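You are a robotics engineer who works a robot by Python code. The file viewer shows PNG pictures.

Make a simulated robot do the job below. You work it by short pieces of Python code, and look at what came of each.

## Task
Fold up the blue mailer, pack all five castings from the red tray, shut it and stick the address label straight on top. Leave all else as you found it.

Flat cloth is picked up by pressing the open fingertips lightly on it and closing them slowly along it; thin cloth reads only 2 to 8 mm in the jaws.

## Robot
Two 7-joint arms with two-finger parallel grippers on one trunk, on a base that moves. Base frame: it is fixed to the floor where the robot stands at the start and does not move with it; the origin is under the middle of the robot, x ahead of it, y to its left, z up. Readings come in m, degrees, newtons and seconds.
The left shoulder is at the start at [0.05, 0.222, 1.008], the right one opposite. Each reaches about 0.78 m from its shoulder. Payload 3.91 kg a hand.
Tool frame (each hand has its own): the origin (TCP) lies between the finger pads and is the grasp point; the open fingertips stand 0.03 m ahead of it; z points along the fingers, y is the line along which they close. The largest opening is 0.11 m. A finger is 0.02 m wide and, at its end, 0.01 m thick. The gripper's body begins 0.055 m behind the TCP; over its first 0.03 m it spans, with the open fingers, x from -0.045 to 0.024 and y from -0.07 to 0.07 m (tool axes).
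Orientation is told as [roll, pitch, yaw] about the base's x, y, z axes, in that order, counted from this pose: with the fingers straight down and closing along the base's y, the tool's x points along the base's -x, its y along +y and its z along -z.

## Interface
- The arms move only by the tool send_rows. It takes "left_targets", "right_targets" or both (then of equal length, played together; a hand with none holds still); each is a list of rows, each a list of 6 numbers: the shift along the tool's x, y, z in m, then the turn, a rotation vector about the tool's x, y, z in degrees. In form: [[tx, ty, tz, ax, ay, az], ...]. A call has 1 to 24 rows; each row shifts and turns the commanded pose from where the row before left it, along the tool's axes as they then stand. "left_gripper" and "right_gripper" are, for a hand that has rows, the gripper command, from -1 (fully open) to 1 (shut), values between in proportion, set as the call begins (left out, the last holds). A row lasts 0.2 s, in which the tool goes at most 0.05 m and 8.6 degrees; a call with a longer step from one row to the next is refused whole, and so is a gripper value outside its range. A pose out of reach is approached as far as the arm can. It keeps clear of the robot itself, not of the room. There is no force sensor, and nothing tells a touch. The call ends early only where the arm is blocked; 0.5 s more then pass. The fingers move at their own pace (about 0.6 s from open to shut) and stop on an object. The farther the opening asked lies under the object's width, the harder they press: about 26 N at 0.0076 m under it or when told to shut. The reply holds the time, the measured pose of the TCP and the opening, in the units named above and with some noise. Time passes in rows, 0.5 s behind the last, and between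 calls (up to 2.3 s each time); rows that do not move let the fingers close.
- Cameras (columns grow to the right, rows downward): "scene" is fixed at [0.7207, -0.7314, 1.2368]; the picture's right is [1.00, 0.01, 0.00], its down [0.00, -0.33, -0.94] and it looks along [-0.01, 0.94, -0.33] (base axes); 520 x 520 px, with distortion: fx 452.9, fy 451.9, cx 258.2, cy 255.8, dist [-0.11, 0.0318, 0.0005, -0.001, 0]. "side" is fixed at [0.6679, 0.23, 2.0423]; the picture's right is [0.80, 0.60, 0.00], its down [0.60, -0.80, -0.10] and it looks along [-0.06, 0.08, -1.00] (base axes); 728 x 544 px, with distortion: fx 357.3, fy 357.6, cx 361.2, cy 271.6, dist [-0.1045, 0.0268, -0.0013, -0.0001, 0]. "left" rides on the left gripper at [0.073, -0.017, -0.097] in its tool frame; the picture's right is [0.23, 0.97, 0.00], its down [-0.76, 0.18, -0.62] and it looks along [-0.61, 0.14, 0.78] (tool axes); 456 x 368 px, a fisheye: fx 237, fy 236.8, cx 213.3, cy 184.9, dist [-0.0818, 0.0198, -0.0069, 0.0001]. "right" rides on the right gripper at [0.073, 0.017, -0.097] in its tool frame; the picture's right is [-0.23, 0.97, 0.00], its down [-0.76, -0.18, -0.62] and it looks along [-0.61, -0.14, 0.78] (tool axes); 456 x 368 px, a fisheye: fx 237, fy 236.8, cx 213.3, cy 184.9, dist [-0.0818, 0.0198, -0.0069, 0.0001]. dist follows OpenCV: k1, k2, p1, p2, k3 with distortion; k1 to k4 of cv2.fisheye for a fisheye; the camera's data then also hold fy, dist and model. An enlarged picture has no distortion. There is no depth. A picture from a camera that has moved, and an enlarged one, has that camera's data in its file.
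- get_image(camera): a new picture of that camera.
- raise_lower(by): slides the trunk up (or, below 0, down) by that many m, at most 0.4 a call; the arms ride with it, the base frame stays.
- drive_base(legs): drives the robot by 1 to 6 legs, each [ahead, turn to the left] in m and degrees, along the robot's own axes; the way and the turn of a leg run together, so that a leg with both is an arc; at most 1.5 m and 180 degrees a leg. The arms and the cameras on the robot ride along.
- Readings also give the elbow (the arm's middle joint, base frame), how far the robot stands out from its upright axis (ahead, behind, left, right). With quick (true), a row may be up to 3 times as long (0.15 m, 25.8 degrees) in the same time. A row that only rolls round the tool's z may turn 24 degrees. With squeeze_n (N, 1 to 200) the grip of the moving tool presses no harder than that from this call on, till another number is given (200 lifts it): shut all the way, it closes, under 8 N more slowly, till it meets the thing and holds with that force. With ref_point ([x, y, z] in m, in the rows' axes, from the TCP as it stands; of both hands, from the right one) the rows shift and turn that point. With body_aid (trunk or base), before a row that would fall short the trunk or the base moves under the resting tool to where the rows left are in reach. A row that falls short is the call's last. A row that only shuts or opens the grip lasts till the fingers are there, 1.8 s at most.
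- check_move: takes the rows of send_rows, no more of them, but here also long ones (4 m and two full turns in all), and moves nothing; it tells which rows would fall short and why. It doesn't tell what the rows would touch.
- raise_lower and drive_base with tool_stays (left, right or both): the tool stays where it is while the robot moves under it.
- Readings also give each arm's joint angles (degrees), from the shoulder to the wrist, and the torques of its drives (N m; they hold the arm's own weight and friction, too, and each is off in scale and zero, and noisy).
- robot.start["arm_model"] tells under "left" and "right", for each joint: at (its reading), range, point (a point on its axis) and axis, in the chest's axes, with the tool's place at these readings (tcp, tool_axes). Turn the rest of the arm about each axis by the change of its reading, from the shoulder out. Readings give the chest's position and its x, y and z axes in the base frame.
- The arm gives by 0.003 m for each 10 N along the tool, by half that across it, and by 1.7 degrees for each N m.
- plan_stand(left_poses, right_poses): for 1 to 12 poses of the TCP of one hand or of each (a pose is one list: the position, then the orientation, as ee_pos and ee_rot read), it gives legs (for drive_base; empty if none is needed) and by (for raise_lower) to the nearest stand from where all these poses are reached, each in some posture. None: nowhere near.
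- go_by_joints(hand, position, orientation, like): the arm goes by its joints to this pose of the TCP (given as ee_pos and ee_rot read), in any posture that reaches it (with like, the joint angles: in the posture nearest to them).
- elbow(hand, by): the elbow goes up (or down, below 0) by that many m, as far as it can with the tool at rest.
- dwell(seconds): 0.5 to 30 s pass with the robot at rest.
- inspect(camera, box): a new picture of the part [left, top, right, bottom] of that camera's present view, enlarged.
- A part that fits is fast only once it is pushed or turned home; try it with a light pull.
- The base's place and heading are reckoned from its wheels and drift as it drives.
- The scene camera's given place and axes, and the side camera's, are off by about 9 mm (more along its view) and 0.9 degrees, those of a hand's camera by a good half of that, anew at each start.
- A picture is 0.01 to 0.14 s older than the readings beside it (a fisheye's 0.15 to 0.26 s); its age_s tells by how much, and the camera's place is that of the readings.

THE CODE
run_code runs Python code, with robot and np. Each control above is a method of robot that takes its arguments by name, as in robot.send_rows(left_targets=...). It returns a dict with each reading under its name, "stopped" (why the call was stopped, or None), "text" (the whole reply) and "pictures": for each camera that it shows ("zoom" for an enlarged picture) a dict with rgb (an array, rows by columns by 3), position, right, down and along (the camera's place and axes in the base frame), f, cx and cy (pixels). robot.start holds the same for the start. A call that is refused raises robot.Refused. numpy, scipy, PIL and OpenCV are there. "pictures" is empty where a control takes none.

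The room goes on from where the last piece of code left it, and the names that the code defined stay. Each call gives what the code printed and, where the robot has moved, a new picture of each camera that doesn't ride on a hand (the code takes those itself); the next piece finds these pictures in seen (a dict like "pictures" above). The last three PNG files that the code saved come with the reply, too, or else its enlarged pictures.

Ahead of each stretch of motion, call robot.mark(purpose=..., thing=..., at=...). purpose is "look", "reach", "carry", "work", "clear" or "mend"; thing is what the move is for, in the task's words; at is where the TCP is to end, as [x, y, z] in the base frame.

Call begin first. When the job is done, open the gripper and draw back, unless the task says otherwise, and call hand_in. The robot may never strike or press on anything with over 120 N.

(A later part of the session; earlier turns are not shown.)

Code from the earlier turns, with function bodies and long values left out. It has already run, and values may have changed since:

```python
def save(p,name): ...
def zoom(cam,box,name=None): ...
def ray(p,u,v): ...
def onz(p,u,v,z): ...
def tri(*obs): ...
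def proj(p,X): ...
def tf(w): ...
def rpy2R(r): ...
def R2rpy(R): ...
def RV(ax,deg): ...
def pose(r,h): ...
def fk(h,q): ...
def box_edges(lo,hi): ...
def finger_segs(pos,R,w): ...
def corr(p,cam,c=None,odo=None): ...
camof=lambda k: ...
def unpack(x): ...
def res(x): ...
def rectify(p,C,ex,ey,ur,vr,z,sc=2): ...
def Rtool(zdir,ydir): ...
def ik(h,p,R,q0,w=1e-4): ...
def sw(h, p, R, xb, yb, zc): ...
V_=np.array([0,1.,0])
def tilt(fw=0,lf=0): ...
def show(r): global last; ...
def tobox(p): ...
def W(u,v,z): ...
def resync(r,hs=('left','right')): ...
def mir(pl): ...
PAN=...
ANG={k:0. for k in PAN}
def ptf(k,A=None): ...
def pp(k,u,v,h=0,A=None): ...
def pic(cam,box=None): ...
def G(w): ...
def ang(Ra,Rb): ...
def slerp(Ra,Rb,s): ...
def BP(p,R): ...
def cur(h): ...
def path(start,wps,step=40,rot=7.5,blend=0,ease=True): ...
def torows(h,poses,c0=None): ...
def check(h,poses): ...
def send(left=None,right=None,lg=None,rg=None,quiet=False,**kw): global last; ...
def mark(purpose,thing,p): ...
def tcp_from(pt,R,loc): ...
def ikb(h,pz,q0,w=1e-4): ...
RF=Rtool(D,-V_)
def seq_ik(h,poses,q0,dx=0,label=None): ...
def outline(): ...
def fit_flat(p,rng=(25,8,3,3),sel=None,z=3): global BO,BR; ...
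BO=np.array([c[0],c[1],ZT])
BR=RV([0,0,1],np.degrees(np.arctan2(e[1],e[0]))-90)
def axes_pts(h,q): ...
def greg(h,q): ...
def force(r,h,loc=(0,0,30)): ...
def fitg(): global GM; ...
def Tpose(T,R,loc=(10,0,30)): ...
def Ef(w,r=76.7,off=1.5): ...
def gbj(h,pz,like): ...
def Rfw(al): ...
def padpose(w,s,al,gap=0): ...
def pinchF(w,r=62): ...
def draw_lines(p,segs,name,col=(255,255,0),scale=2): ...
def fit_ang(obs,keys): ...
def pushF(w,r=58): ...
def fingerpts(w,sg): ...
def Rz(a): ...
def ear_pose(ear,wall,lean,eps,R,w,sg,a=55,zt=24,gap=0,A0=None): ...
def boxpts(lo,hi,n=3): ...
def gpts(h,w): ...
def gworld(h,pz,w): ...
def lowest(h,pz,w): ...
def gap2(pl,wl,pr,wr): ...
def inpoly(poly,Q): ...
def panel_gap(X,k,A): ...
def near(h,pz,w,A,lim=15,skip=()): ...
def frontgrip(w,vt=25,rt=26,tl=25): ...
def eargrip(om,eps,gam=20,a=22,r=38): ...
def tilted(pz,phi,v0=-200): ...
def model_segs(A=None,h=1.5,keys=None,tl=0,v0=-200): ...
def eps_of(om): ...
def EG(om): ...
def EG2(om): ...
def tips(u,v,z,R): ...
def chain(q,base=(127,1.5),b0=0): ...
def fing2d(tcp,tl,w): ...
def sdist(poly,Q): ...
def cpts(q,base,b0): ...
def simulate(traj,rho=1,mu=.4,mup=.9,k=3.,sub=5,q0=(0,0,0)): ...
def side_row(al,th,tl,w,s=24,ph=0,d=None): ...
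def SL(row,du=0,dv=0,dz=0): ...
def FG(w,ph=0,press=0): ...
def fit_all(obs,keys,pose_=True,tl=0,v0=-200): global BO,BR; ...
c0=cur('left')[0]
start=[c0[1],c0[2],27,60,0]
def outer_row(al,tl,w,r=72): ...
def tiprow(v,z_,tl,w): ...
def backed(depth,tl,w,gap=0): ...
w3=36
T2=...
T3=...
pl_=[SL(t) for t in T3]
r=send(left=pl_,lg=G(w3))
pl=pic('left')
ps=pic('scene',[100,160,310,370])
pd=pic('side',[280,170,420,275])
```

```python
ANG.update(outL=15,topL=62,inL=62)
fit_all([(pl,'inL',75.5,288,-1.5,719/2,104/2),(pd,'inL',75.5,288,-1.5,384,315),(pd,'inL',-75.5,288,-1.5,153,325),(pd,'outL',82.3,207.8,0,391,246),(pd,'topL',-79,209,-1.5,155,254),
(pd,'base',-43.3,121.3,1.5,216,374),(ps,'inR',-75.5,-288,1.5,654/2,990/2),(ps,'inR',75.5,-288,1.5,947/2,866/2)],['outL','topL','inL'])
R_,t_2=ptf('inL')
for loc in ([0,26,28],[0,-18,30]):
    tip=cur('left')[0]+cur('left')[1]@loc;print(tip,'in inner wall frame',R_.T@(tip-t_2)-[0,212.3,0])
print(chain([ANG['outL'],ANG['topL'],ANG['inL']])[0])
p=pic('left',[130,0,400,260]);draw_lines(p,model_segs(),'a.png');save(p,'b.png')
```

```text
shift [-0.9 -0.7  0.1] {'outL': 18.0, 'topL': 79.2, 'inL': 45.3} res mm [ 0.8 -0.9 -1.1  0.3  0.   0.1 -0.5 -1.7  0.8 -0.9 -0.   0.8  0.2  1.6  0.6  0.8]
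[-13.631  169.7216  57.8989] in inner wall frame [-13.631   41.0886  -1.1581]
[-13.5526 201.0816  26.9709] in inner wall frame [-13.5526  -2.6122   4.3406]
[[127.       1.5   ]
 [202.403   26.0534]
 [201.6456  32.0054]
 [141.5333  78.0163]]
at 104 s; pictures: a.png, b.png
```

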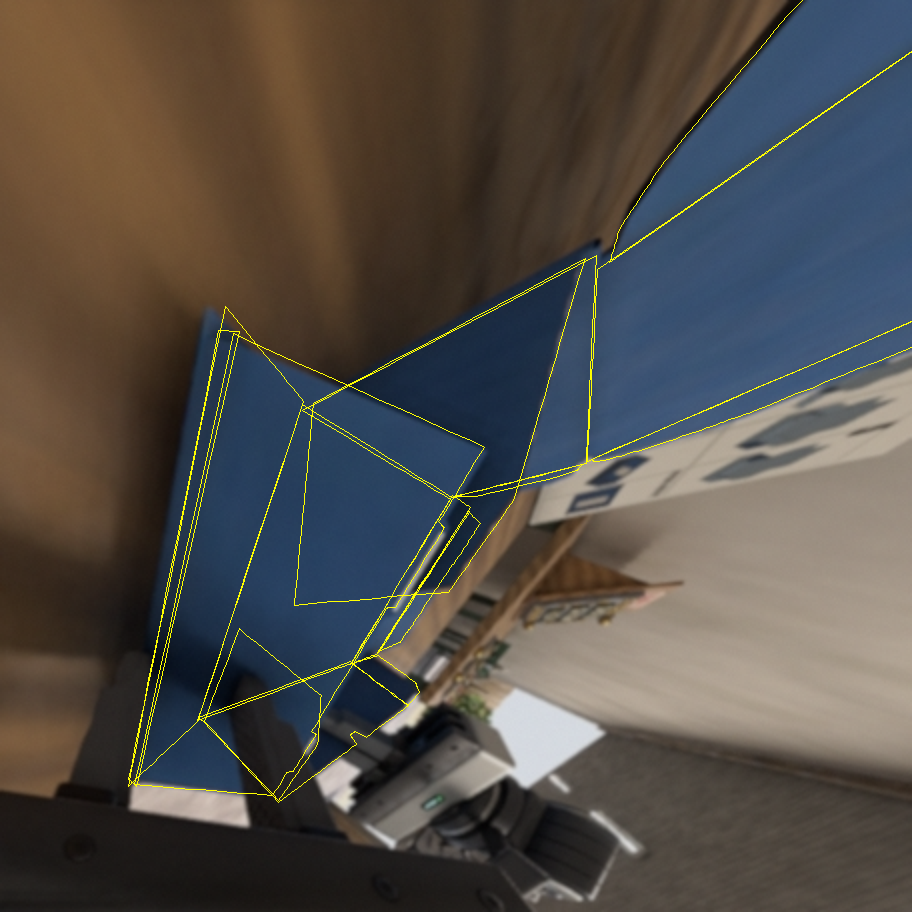

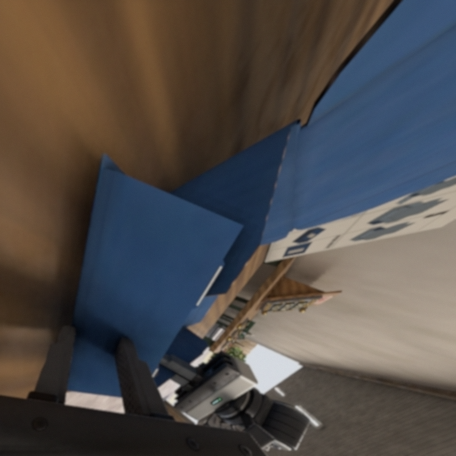

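```python
def zy(tl):
    z=np.array([-np.sin(np.radians(tl)),-np.cos(np.radians(tl))]);return z,np.array([z[1],-z[0]])
def tiltrow(row,ph):
    p=tilted(((0,row[0],row[1]),np.eye(3)),ph)[0];return [p[1],p[2],row[2]-ph,row[3],ph]
def hook(al,tl,w,r=69,gap=0):
    a=np.radians(al);e=np.array([np.cos(a),np.sin(a)]);no=np.array([e[1],-e[0]]);z,y=zy(tl)
    t=np.array([127,1.5])+e*r+no*(1.5+gap)-(-(w/2)*y+30*z);return [t[0],t[1],tl,w,0]
c0=cur('left')[0];start=[c0[1],c0[2],42,36,0];w4=54
T4=[tiltrow(tiprow(172,59,44,w4),.7),tiltrow(tiprow(175,61,51,w4),2),tiltrow(tiprow(175,62,58,w4),3.3),tiltrow(tiprow(173,63,65,w4),4),tiltrow(tiprow(170,64,70,w4),4),
    tiltrow(hook(16,70,w4,67),3),tiltrow(hook(26,69,w4,67),1.5),hook(37,67,w4,67),hook(48,65,w4,68),hook(59,62,w4,68),hook(70,59,w4,68),hook(80,55,w4,69),hook(87,51,w4,69),hook(90,47,w4,69)]
T5=[backed(14,40,w4),backed(17,33,w4),backed(20,26,w4),backed(24,19,w4),backed(30,12,w4),backed(37,5,w4),backed(45,0,w4)]
print(np.round(T4+T5,1).T,[lowest('left',SL(t),w4)['fing'] for t in T4],[lowest('left',SL(t),w4)['body'] for t in T4])
for rho,mu in((.3,.5),(.45,.7)):
    print(np.round(simulate([start,start]+T4+T5,rho,mu=mu,sub=8,q0=(17,62,62))).T)
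check('left',[SL(t) for t in T4+T5])
```

```text
[[217.3 218.1 215.3 210.5 205.8 207.4 204.4 198.5 189.4 177.1 163.5 149.5 138.4 132.  127.1 122.2 117.4 112.7 108.3 104.2 101.5]
 [ 60.   65.9  70.9  71.4  68.6  75.6  76.1  77.2  88.2  96.9 103.5 108.5 110.2 110.7 108.3 104.9 100.8  95.2  87.   77.2  67. ]
 [ 43.3  49.   54.7  61.   66.   67.   67.5  67.   65.   62.   59.   55.   51.   47.   40.   33.   26.   19.   12.    5.    0. ]
 [ 54.   54.   54.   54.   54.   54.   54.   54.   54.   54.   54.   54.   54.   54.   54.   54.   54.   54.   54.   54.   54. ]
 [  0.7   2.    3.3   4.    4.    3.    1.5   0.    0.    0.    0.    0.    0.    0.    0.    0.    0.    0.    0.    0.    0. ]] [14, 20, 25, 25, 23, 30, 31, 32, 43, 51, 57, 62, 64, 65] [60, 60, 59, 52, 43, 49, 49, 50, 64, 76, 87, 96, 102, 107]
[[ 17.  13.  13.  14.  15.  18.  22.  26.  37.  48.  59.  70.  80.  87.  90.  90.  90.  90.  90.  90.  90.  90.]
 [130. 125. 121. 122. 124. 126. 111. 105.  96.  85.  76.  67.  58.  54.  55.  67.  79.  91. 103. 115. 127. 135.]
 [147. 139. 136. 138. 143. 148. 136. 132. 132. 132. 135. 136. 138. 141. 145. 157. 169. 180. 192. 205. 216. 225.]
 [ 35.  38.  38.  38.  39.  39.  42.  49.  47.  45.  43.  41.  41.  40.  41.  40.  41.  43.  46.  51.  58.  65.]
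 [  1.  14.  12.  12.  13.  16.   9.   1.   1.   1.   1.   1.   1.   1.   1.   1.   1.   1.   1.   1.   1.   1.]]
[[ 17.  14.  13.  14.  16.  19.  25.  33.  42.  48.  59.  70.  80.  87.  90.  90.  90.  90.  90.  90.  90.  90.]
 [130. 125. 121. 121. 124. 127. 109.  99.  90.  85.  76.  66.  58.  54.  55.  67.  79.  90. 102. 115. 127. 135.]
 [147. 139. 136. 139. 144. 149. 137. 134. 132. 132. 134. 136. 138. 141. 145. 157. 168. 180. 192. 205. 216. 225.]
 [ 35.  38.  38.  38.  38.  38.  38.  39.  39.  45.  43.  41.  41.  40.  40.  40.  41.  43.  46.  51.  58.  65.]
 [  1.  14.  13.  13.  14.  17.  12.  10.   7.   1.   1.   1.   1.   1.   1.   1.   1.   1.   1.   1.   1.   1.]]
check left every row is in reach
at 104 s; pictures: scene, side
```

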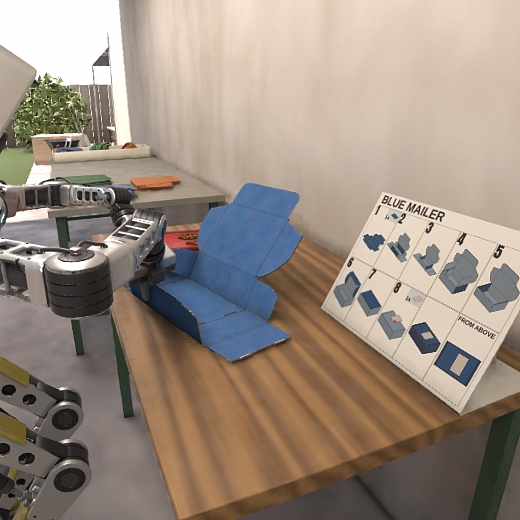

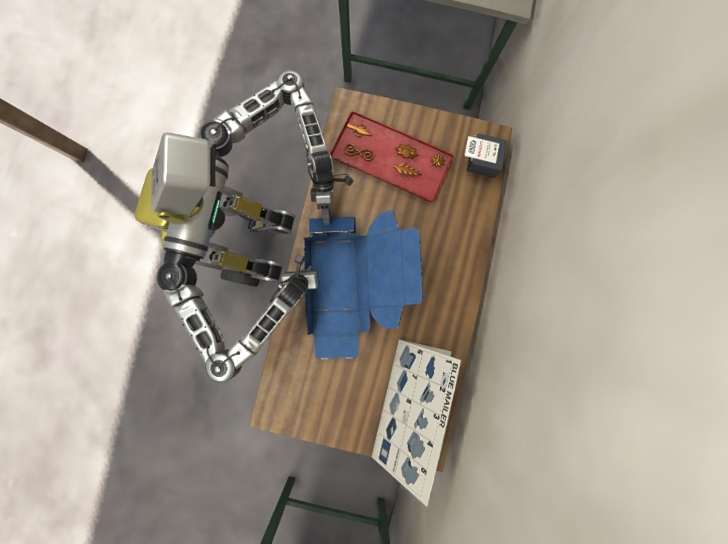

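```python
print(np.round(np.array(T4),1))
print(np.round(np.array(T5),1))
print(w4, cur('left'), cur('right'), ANG)
```

```text
[[217.3  60.   43.3  54.    0.7]
 [218.1  65.9  49.   54.    2. ]
 [215.3  70.9  54.7  54.    3.3]
 [210.5  71.4  61.   54.    4. ]
 [205.8  68.6  66.   54.    4. ]
 [207.4  75.6  67.   54.    3. ]
 [204.4  76.1  67.5  54.    1.5]
 [198.5  77.2  67.   54.    0. ]
 [189.4  88.2  65.   54.    0. ]
 [177.1  96.9  62.   54.    0. ]
 [163.5 103.5  59.   54.    0. ]
 [149.5 108.5  55.   54.    0. ]
 [138.4 110.2  51.   54.    0. ]
 [132.  110.7  47.   54.    0. ]]
[[127.1 108.3  40.   54.    0. ]
 [122.2 104.9  33.   54.    0. ]
 [117.4 100.8  26.   54.    0. ]
 [112.7  95.2  19.   54.    0. ]
 [108.3  87.   12.   54.    0. ]
 [104.2  77.2   5.   54.    0. ]
 [101.5  67.    0.   54.    0. ]]
54 (array([-13.5358, 207.7789,  61.3096]), array([[ 1.    , -0.0019, -0.0017],
       [-0.0025, -0.7431, -0.6691],
       [ 0.    ,  0.6691, -0.7431]])) (array([-88.7397,  14.3021,  46.1716]), array([[-0.0647,  0.9902,  0.1234],
       [ 0.9059,  0.0064,  0.4234],
       [ 0.4185,  0.1392, -0.8975]])) {'base': 0.0, 'front': 82, 'back': 63, 'lid': -14, 'tuck': 0.0, 'efL': 79, 'ebL': 79, 'outL': 18.036770450474208, 'topL': 79.2160109001253, 'inL': 45.31622159327684, 'flL': 0.0, 'efR': np.float64(-0.6604151883778077), 'ebR': -7, 'outR': 0.0, 'topR': 0.0, 'inR': 0.0, 'flR': 0}
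at 104 s; pictures: none, as the robot has not moved
```

```python
p1=pic('side',[270,170,430,320]);p2=pic('scene',[120,130,380,390]);p3=pic('left')
draw_lines(p1,model_segs(ANG),'a.png',scale=1);draw_lines(p2,model_segs(ANG),'b.png',scale=1);draw_lines(p3,[],'c.png',scale=2)
```

```text
at 104 s; pictures: a.png, b.png, c.png
```

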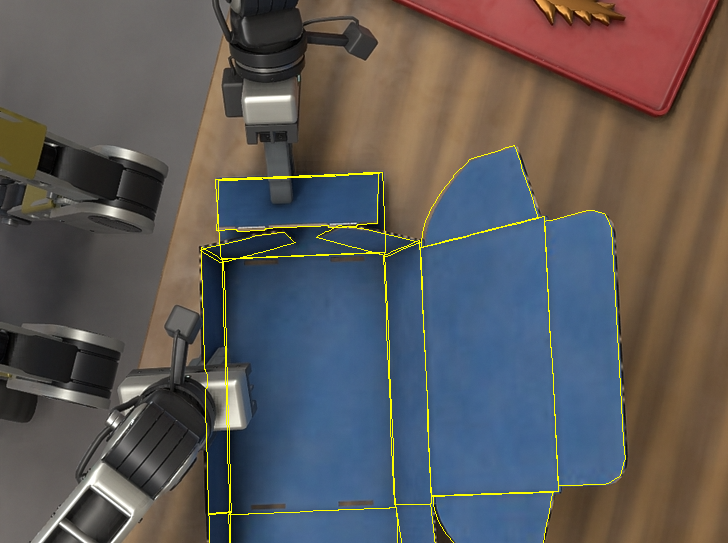

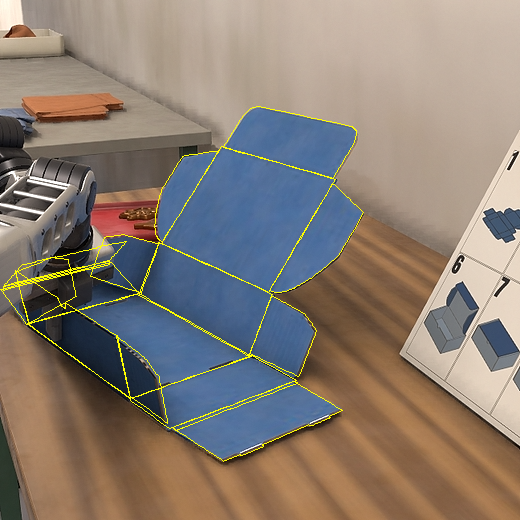

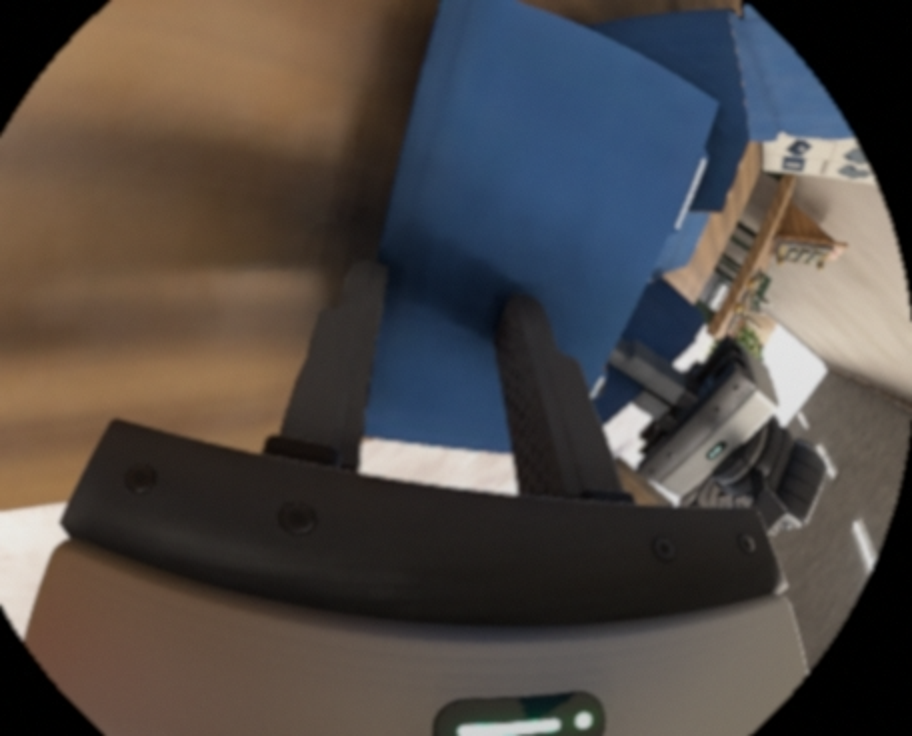

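```python
RH0=(cur('right')[0]+[0,0,8],cur('right')[1].copy())
def RHp(ph=0,press=0,dw=0):
    c=np.array([-81.3,0,1.5]);Q=RV(V_,dw)
    pz=(Q@(RH0[0]-c)+c,Q@RH0[1])
    f=tilted(pz,ph);return (f[0]-[0,0,press],f[1])
Ls=[SL(t) for t in T4[:5]];Rs=[RHp(t[4],pr) for t,pr in zip(T4[:5],[4,0,0,0,0])]
print([gap2(l,54,r,3) for l,r in zip(Ls,Rs)])
mark('work','left side wall of the blue mailer',SL(T4[-1])[0])
r=send(left=Ls,right=Rs,lg=G(w4))
print(force(r,'left'),force(r,'right'))
p1=pic('side',[270,170,430,320]);p2=pic('scene',[120,130,380,390]);p3=pic('left')
draw_lines(p1,model_segs(ANG,tl=4),'a.png',scale=1);draw_lines(p2,model_segs(ANG,tl=4),'b.png',scale=1);draw_lines(p3,[],'c.png',scale=2)
```

```text
[150, 152, 152, 150, 147]
l err mm [ 0.5  0.9 -0.2] deg [-0.2  0.  -0.1] box [-14.5 206.6  68.4] w 0.054 q [58.3, 63.7, -69.2, 117.7, -62.8, 32.2, 41.9] tq [7.97, 3.14, 8.23, 1.62, 0.37, -1.04, -0.01] elb [-141.  638.  151.]
r err mm [ 0.8 -0.9 -1.5] deg [-0.3  0.  -0.2] box [-87.9   9.1  67.5] w 0.0029 q [86.8, 52.8, -84.9, 114.3, -75.5, 67.4, -48.2] tq [10.71, -1.16, 6.05, 0.76, 0.63, -0.92, -0.03] elb [-325. -276.  218.]
clock: 105.8 | left joints allow a turn about the tool's z of: [220.0, -210.0] | right joints allow a turn about the tool's z of: [250.0, -120.0] | robot x, y, heading: [0.0482, 0.1403, 24.7] | chest position: [0.0452, 0.1399, 1.0078] | stopped: None
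(array([-1.4, -1.4, -0.8]), array([ 2.  , -0.63, -0.42, -0.28, -0.18,  0.17, -0.05])) (array([-0.7, -3.8,  1.8]), array([-0.8 , -0.15,  1.05,  0.03, -0.04,  0.04,  0.04]))
at 106 s; pictures: scene, side, a.png, b.png, c.png
```

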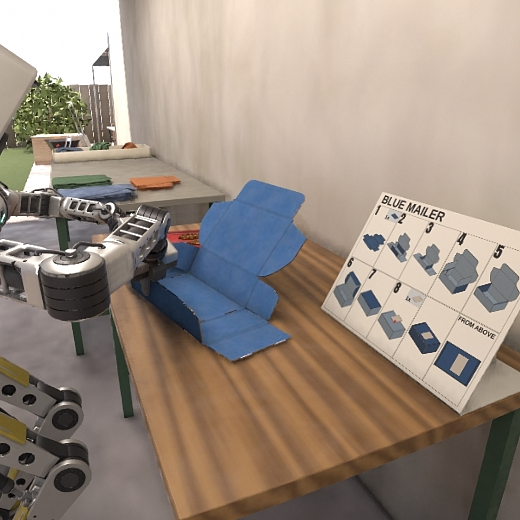

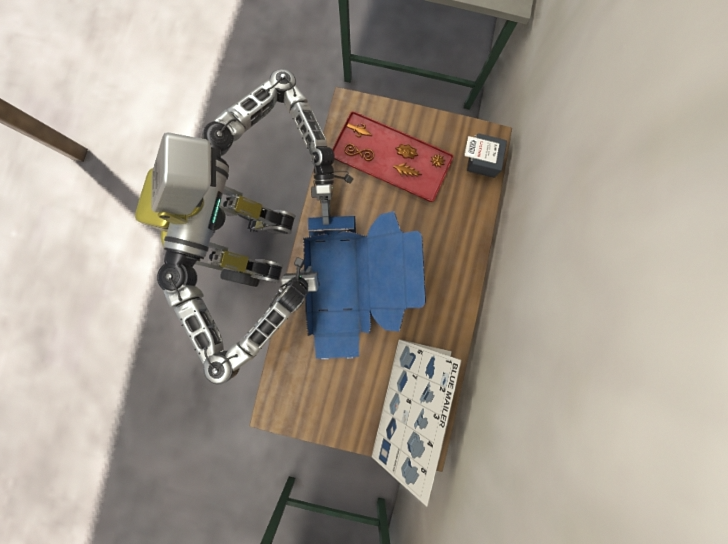

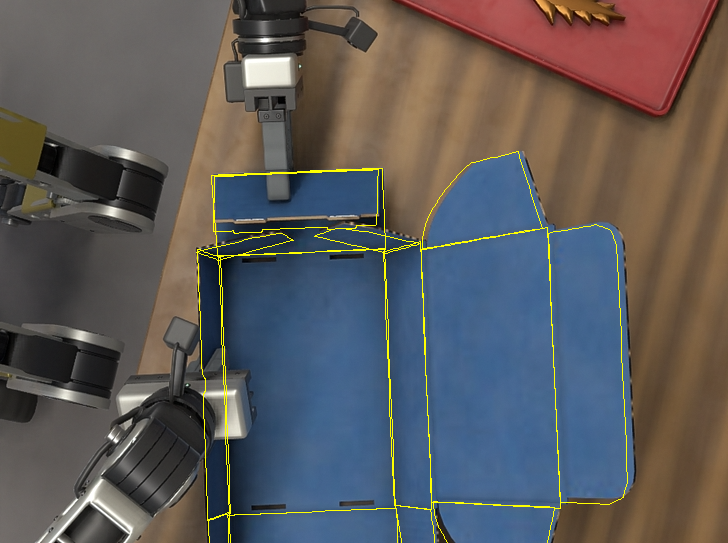

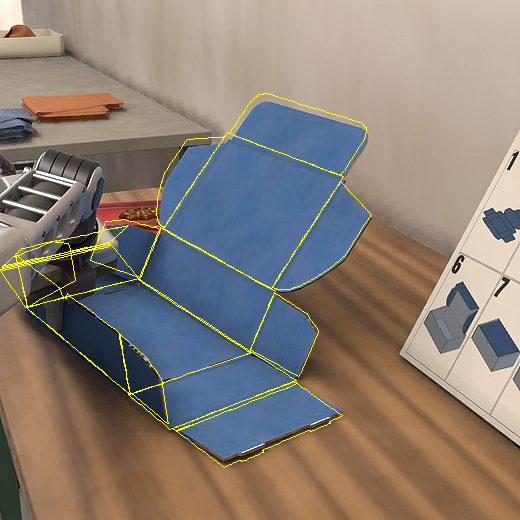

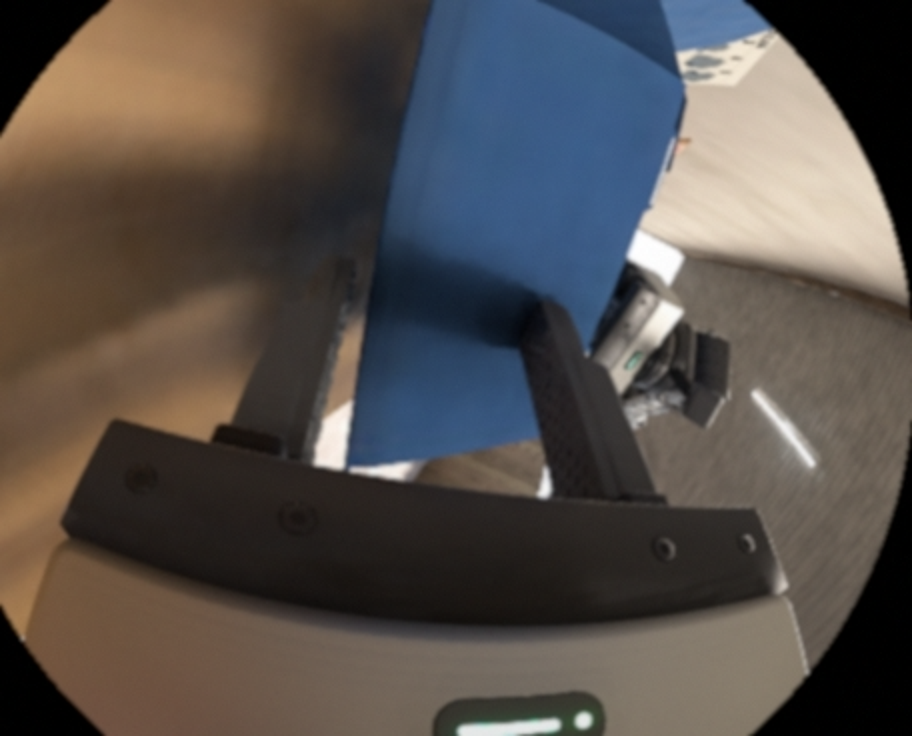

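```python
Ls=[SL(t) for t in T4[5:]]
prs=[0,0,2,5,6,6,6,6,6];dws=[0,0,0,1,2,3,4,5,6]
Rs=[RHp(t[4],pr,dw) for t,pr,dw in zip(T4[5:],prs,dws)]
print([gap2(l,54,r,3) for l,r in zip(Ls,Rs)])
r=send(left=Ls,right=Rs)
print(force(r,'left'),force(r,'right'))
ANG.update(front=88,outL=88,topL=80,inL=30,efL=88,ebL=88)
p1=pic('side',[270,170,430,320]);p2=pic('scene',[120,130,380,390]);p3=pic('left')
draw_lines(p1,model_segs(ANG),'a.png',scale=1);draw_lines(p2,model_segs(ANG),'b.png',scale=1);draw_lines(p3,[],'c.png',scale=2)
```

```text
[151, 143, 129, 113, 98, 84, 71, 61, 55]
l err mm [-1.1  2.6  0.2] deg [0.8 0.1 0.2] box [-16.1 134.6 110.9] w 0.0554 q [84.5, 44.7, -80.7, 112.7, -84.8, 50.8, 80.9] tq [10.7, -1.06, 9.79, -0.12, 0.2, -2.53, 0.02] elb [-75. 550. 208.]
r err mm [0.4 0.8 6.2] deg [ 0.3 -0.4 -0.1] box [-82.8  15.1  54.9] w 0.0029 q [86.9, 47.7, -86.6, 109.4, -75.0, 72.0, -46.7] tq [6.74, -1.51, 1.55, 0.12, -0.59, 0.15, -0.13] elb [-301. -261.  217.]
clock: 108.1 | left joints allow a turn about the tool's z of: [250.0, -90.0] | right joints allow a turn about the tool's z of: [250.0, -120.0] | robot x, y, heading: [0.0482, 0.1403, 24.7] | chest position: [0.0446, 0.1411, 1.0077] | stopped: None
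(array([-1.3,  8.7, -1.7]), array([ 1.71, -1.48, -0.32,  0.35, -0.2 ,  0.2 , -0.07])) (array([-2. , -2.8, 16.2]), array([-1.04,  0.67,  0.88,  0.01,  0.03, -0.03,  0.13]))
at 108 s; pictures: scene, side, a.png, b.png, c.png
```

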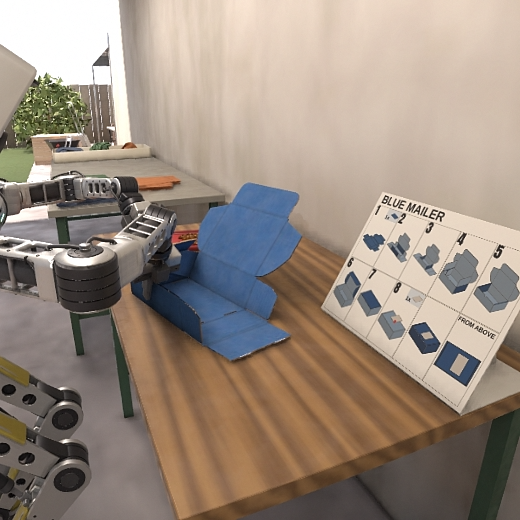

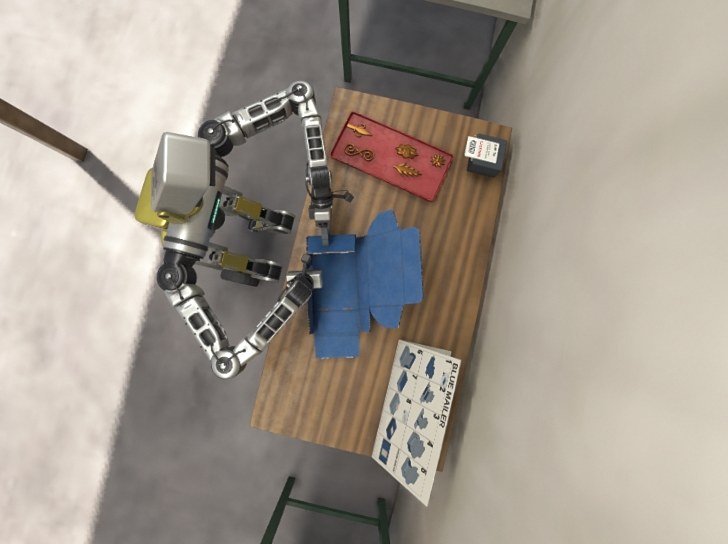

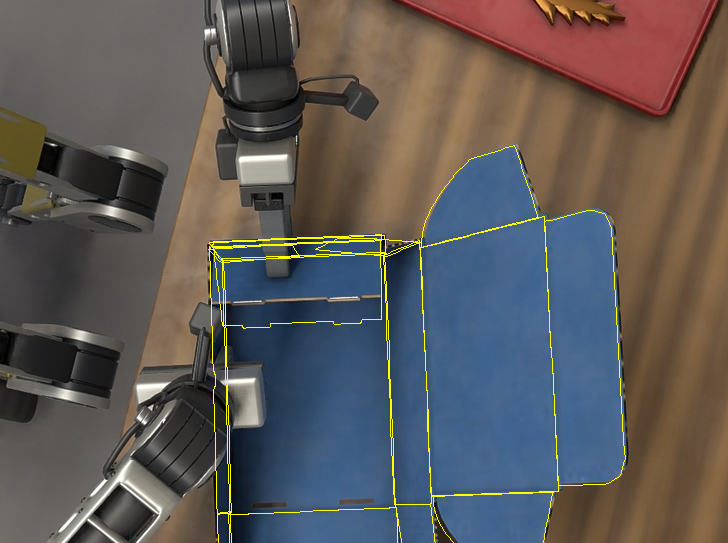

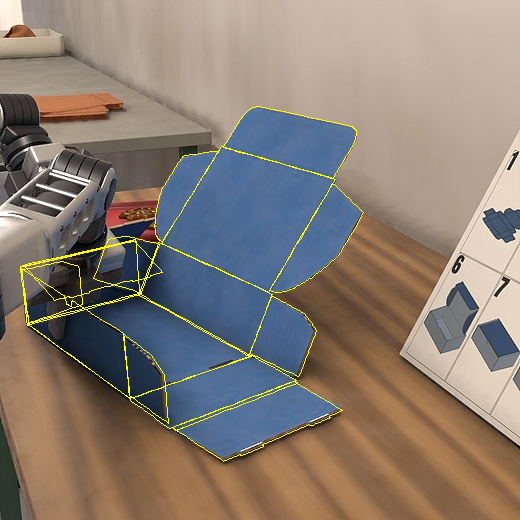

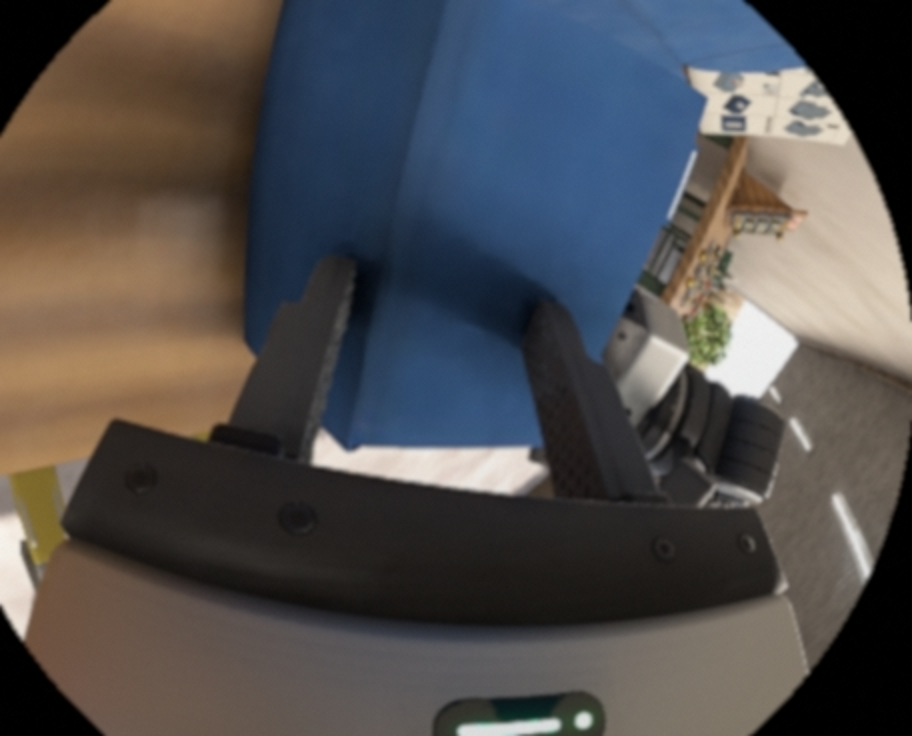

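```python
p1=pic('side',[295,220,385,290]);p2=pic('scene',[130,215,230,315]);p3=pic('right')
draw_lines(p1,[],'a.png',scale=2);draw_lines(p2,[],'b.png',scale=2);draw_lines(p3,[],'c.png',scale=2)
for k in PAN: print(k,PAN[k])
```

```text
base (None, None, None, [(-81.3, -127), (81.3, -127), (81.3, 127), (-81.3, 127)])
front ('base', (-81.3, 0), (0, 1), [(-81.3, 125), (-158, 125), (-158, 10), (-149, 5), (-149, -5), (-158, -10), (-158, -125), (-81.3, -125)])
back ('base', (81.3, 0), (0, -1), [(81.3, 124), (159, 124), (159, -124), (81.3, -124)])
lid ('back', (159, 0), (0, -1), [(159, 117), (317.5, 117), (317.5, -117), (159, -117)])
tuck ('lid', (317.5, 0), (0, -1), [(317.5, 112), (370, 112), (384, 106), (389.5, 93), (389.5, -93), (384, -106), (370, -112), (317.5, -112)])
efL ('front', (0, 124), (1, 0), [(-85, 124), (-86.5, 201.5), (-141, 202), (-153.5, 179), (-157, 124)])
ebL ('back', (0, 124), (1, 0), [(85, 124), (86.5, 201.5), (142, 202), (153.3, 178), (157, 124)])
outL ('base', (0, 127), (1, 0), [(-82.3, 127), (-82.3, 206.3), (82.3, 206.3), (82.3, 127)])
topL ('outL', (0, 206.3), (1, 0), [(-79, 206.3), (-79, 212.3), (79, 212.3), (79, 206.3)])
inL ('topL', (0, 212.3), (1, 0), [(-78.5, 212.3), (-75.5, 288), (-57, 288), (-56, 291), (-30.5, 291), (-29.5, 288), (29.5, 288), (30.5, 291), (56, 291), (57, 288), (75.5, 288), (78.5, 212.3)])
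flL ('lid', (0, 116.5), (1, 0), [(161, 116.5), (162, 128), (167, 140), (177, 152), (194, 166), (212, 177), (230, 185.5), (287.5, 185.5), (311, 116.5)])
efR ('front', (0, -124), (-1, 0), [(-85, -124), (-86.5, -201.5), (-141, -202), (-153.5, -179), (-157, -124)])
ebR ('back', (0, -124), (-1, 0), [(85, -124), (86.5, -201.5), (142, -202), (153.3, -178), (157, -124)])
outR ('base', (0, -127), (-1, 0), [(-82.3, -127), (-82.3, -206.3), (82.3, -206.3), (82.3, -127)])
topR ('outR', (0, -206.3), (-1, 0), [(-79, -206.3), (-79, -212.3), (79, -212.3), (79, -206.3)])
inR ('topR', (0, -212.3), (-1, 0), [(-78.5, -212.3), (-75.5, -288), (-57, -288), (-56, -291), (-30.5, -291), (-29.5, -288), (29.5, -288), (30.5, -291), (56, -291), (57, -288), (75.5, -288), (78.5, -212.3)])
flR ('lid', (0, -116.5), (-1, 0), [(161, -116.5), (162, -128), (167, -140), (177, -152), (194, -166), (212, -177), (230, -185.5), (287.5, -185.5), (311, -116.5)])
at 108 s; pictures: a.png, b.png, c.png
```

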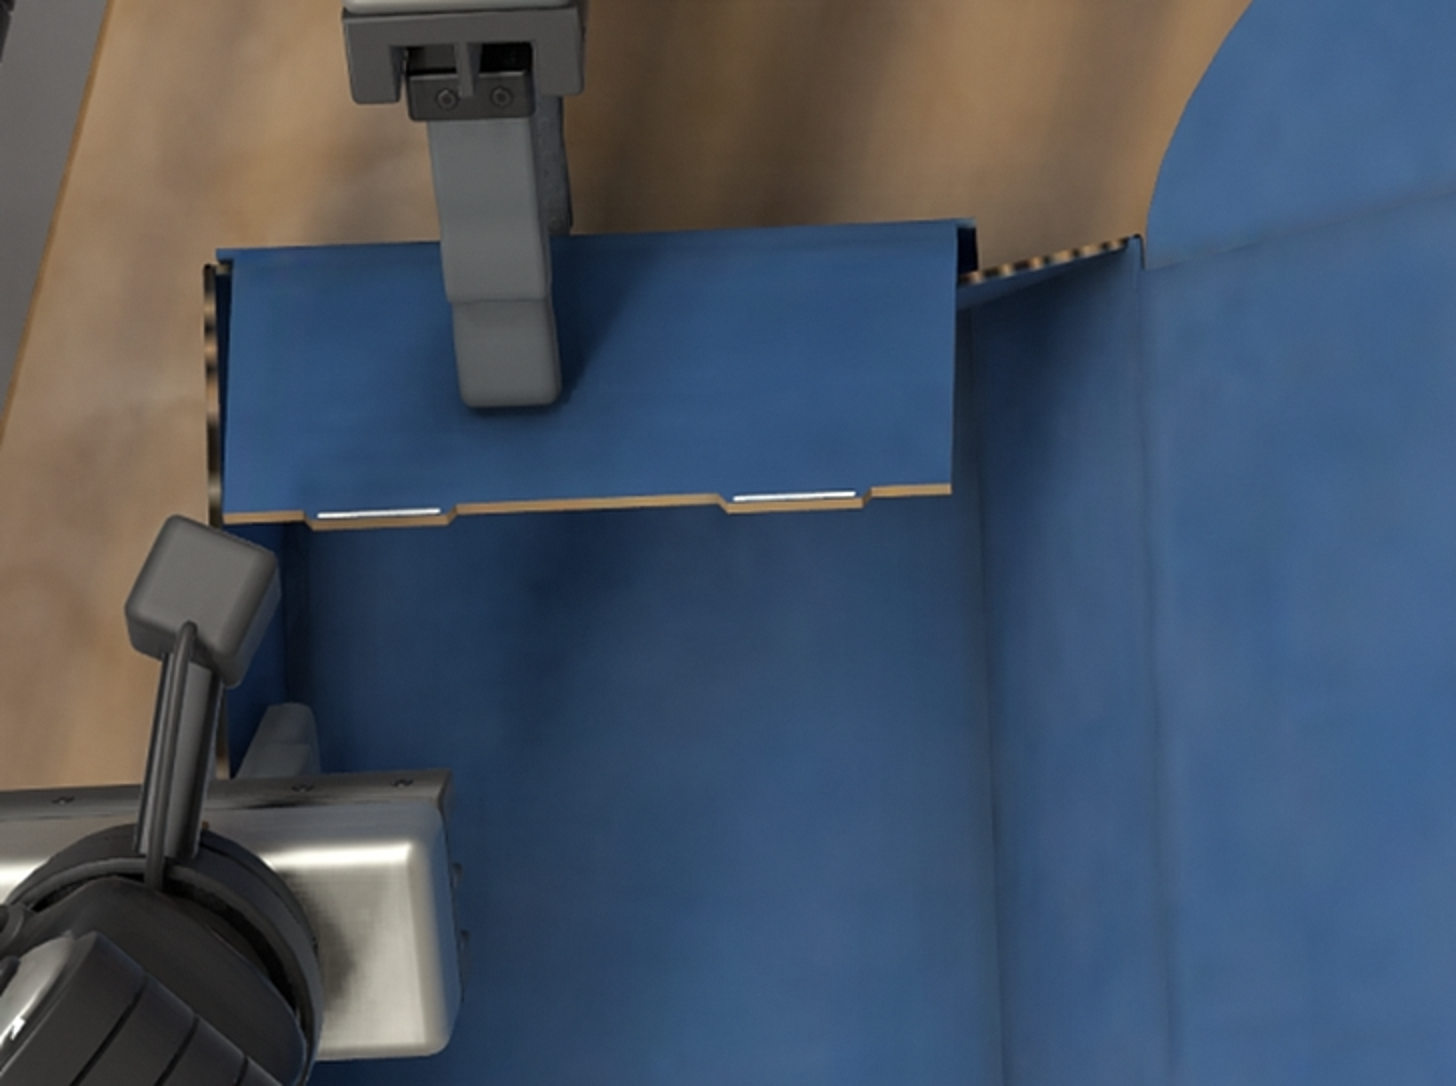

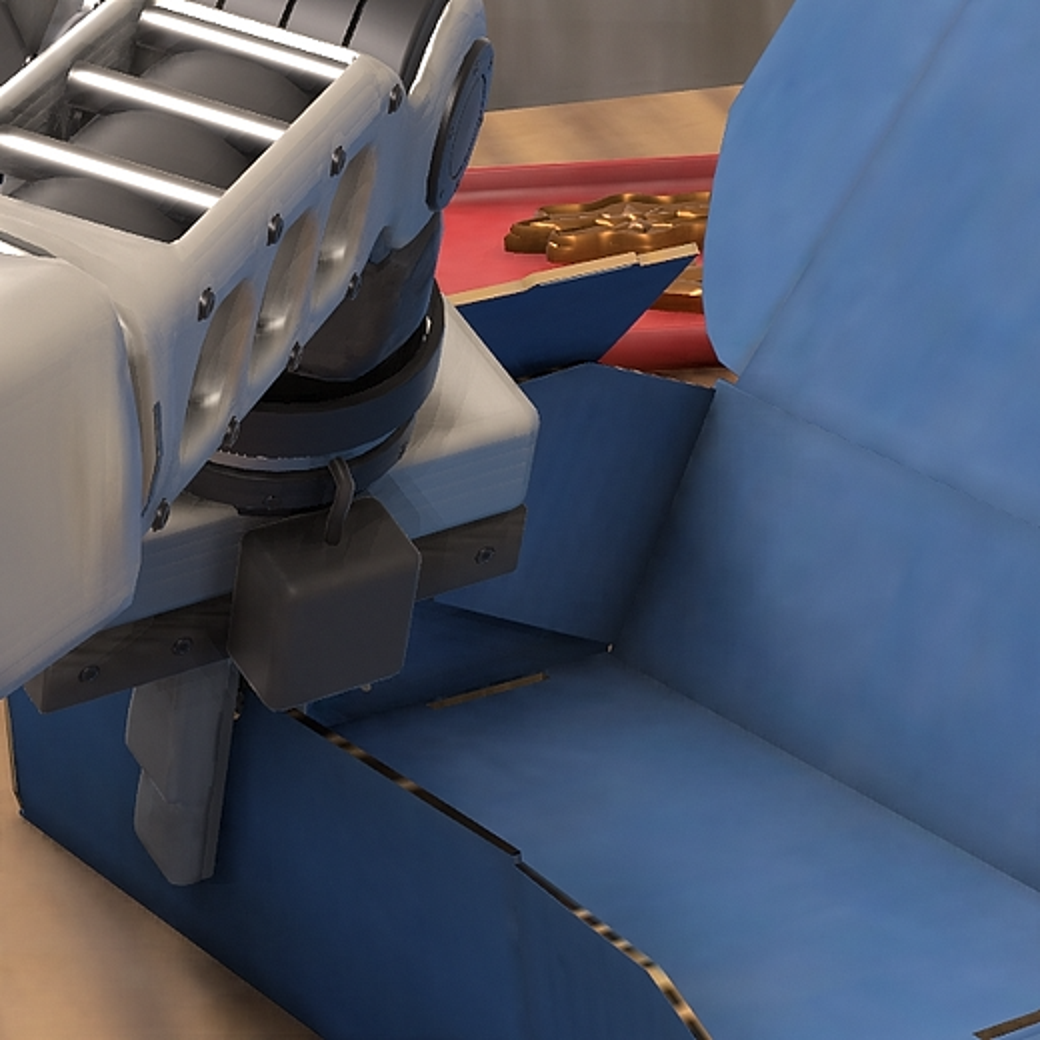

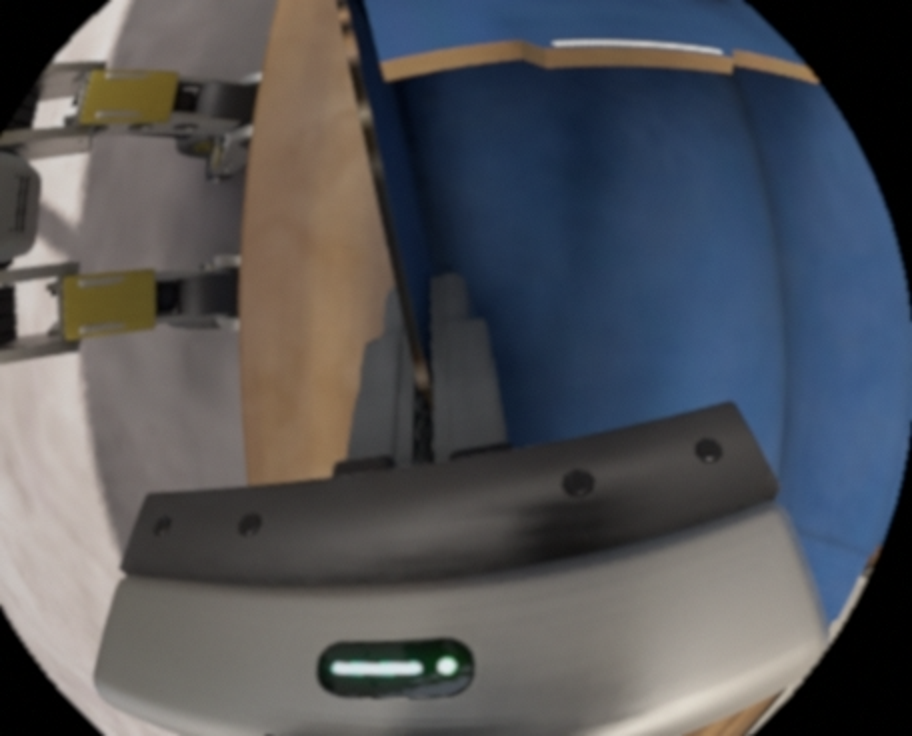

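```python
obs=[(p1,'outL',82.3,206.3,-1.5,972/2,220/2),(p1,'outL',-82.3,206.3,-1.5,218/2,250/2),
(p1,'inL',-75.5,288,-1.5,224/2,514/2),(p1,'inL',75.5,288,-1.5,951/2,484/2),(p2,'inL',75.5,288,-1.5,695/2,243/2),
(p2,'ebL',153.3,178,0,590/2,365/2),(p2,'ebL',157,124,0,712/2,390/2),(p1,'ebL',157,124,0,1138/2,238/2),(p2,'ebL',86.5,201.5,0,435/2,602/2),(p2,'ebL',85,124,0,608/2,648/2),
(p1,'front',-158,125,0,210/2,267/2),(p2,'front',-158,-125,0,520/2,857/2),(p2,'front',-81.3,125,-1.5,22/2,812/2)]
_B=(BO.copy(),BR.copy(),dict(ANG))
ANG['topL']=40;ANG['inL']=20
fit_all(obs,['outL','topL','inL','back','ebL','front'],pose_=False)
BO,BR=_B[0],_B[1]
for k,u,v in [('ebL',153.3,178),('ebL',157,124),('ebL',142,202),('outL',82,206.3),('topL',79,212.3),('inL',75,288)]: print(k,u,v,np.round(pp(k,u,v,0),1))
draw_lines(p1,model_segs(ANG),'a.png',scale=2);draw_lines(p2,model_segs(ANG),'b.png',scale=2)
```

```text
shift [ 0.  0. -0.] {'outL': 88.7, 'topL': 13.9, 'inL': 44.4, 'back': 62.6, 'ebL': 108.5, 'front': 87.9} res mm [-0.3 -0.3 -1.1  0.1 -0.9  0.3 -0.8  0.2 -0.3 -0.1 -0.1 -0.7  1.2 -1.5 -2.5  2.9  0.7 -1.   3.  -1.9 -0.6  2.2  0.7 -0.3  0.3  0.4]
ebL 153.3 178 [ 69.  106.9  89. ]
ebL 157 124 [116.2 124.   68.7]
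ebL 142 202 [43.6 99.3 89.5]
outL 82 206.3 [ 82.  128.8  80.8]
topL 79 212.3 [ 79.  127.4  86.6]
inL 75 288 [ 75.   63.9 127.8]
at 108 s; pictures: a.png, b.png
```

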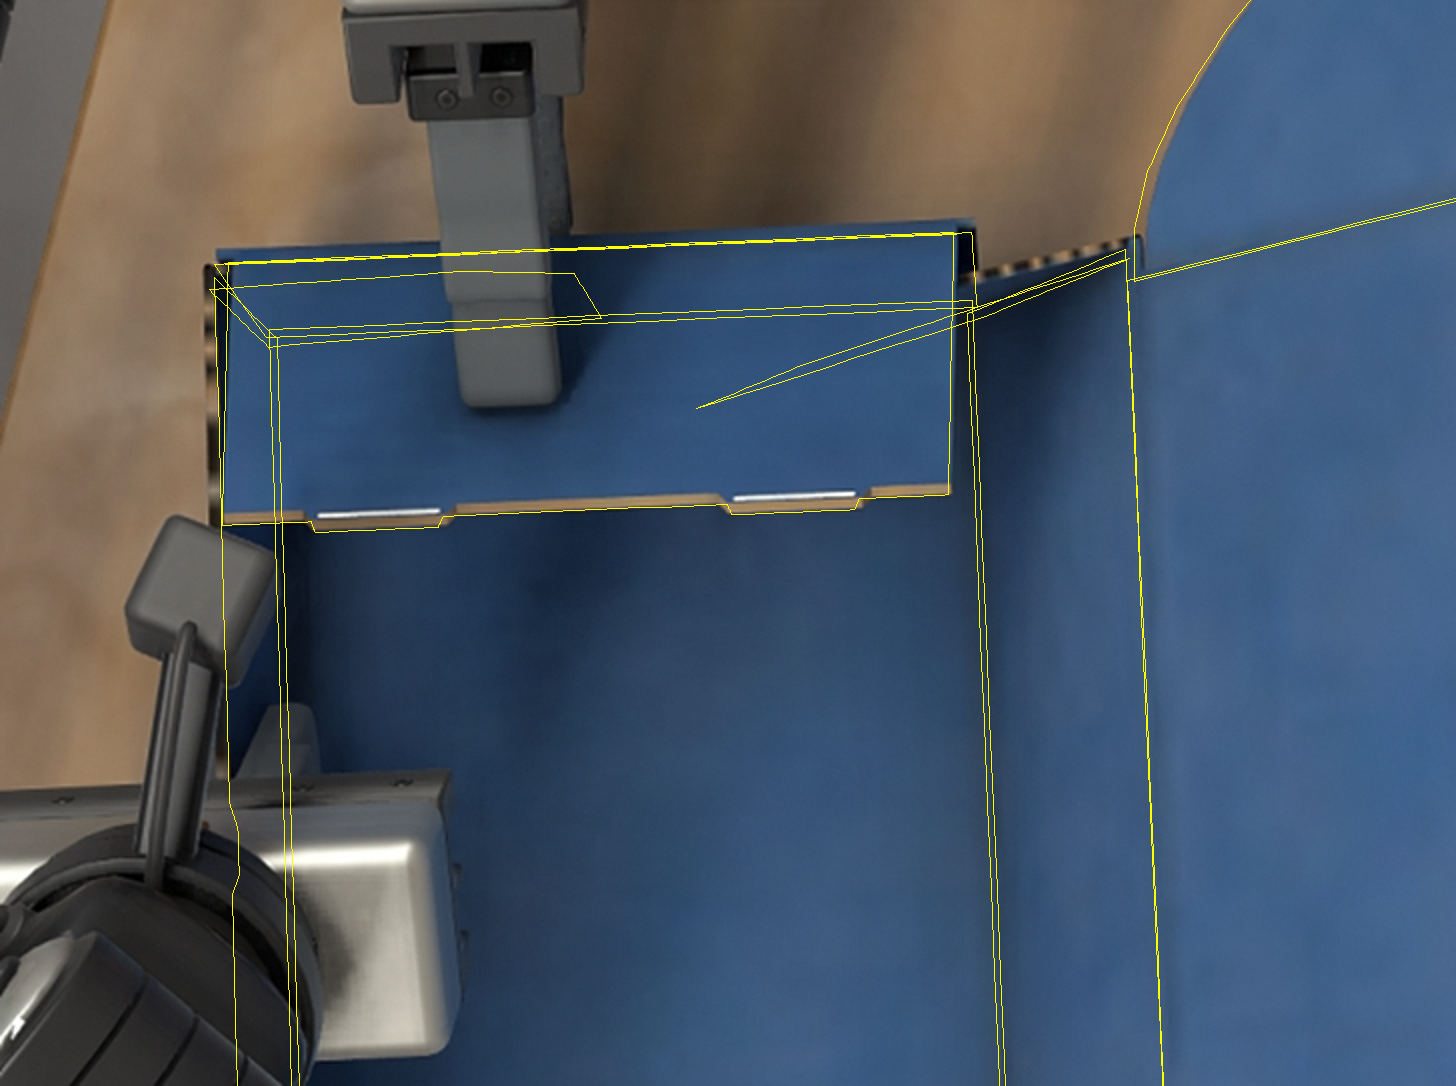

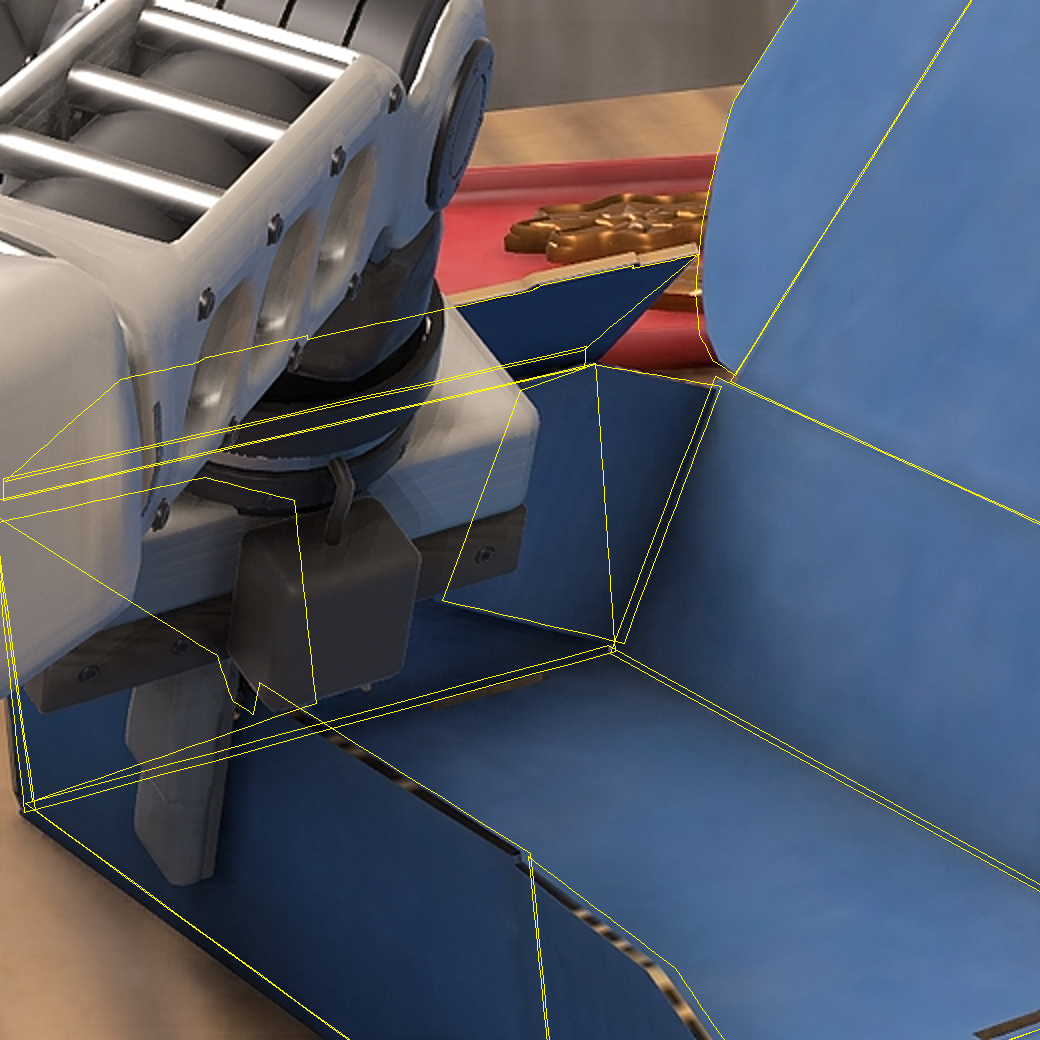

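```python
print([gap2(SL(t),54,cur('right'),3) for t in T5], gap2(tips(-15,124,14,RF),9,cur('right'),3))
print(cur('right'))
```

```text
[53, 39, 26, 17, 11, 12, 10] 25
(array([-83.1932,  14.3021,  48.6607]), array([[-0.0206,  0.9994,  0.0289],
       [ 0.9059,  0.0064,  0.4234],
       [ 0.423 ,  0.0349, -0.9055]]))
at 108 s; pictures: none, as the robot has not moved
```

```python
mark('work','left inner wall of the blue mailer',SL(T5[-1])[0])
r=send(left=[SL(t) for t in T5[:3]])
print(force(r,'left'),force(r,'right'))
p1=pic('side',[295,220,385,290]);p2=pic('scene',[130,215,230,315]);p3=pic('right')
draw_lines(p1,[],'a.png',scale=2);draw_lines(p2,[],'b.png',scale=2);draw_lines(p3,[],'c.png',scale=2)
```

```text
l err mm [-1.   2.1  7.5] deg [-0.5 -0.2  0.1] box [-16.  119.4 108.3] w 0.0539 q [93.8, 31.9, -85.3, 103.6, -84.1, 69.3, 87.1] tq [7.54, -1.9, 3.43, -1.42, -0.35, -1.02, 0.0] elb [-51. 488. 246.]
r err mm [0.1 0.8 6.2] deg [ 0.4 -0.7  0. ] box [-83.1  15.1  54.9] w 0.0029 q [86.8, 47.8, -86.6, 109.5, -75.2, 71.8, -46.8] tq [6.46, -1.42, 2.15, 0.69, -0.14, -0.03, -0.13] elb [-301. -261.  217.]
clock: 109.2 | left joints allow a turn about the tool's z of: [260.0, -80.0] | robot x, y, heading: [0.0482, 0.1403, 24.7] | chest position: [0.0432, 0.1396, 1.0081] | stopped: None
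(array([-2.2,  9.3, 13.5]), array([-0.19, -0.41,  0.53,  0.67, -0.12,  0.06, -0.03])) (array([-1. , -4.1, 14.9]), array([-0.56,  0.03,  0.67,  0.02, -0.02,  0.02,  0.13]))
at 109 s; pictures: scene, side, a.png, b.png, c.png
```

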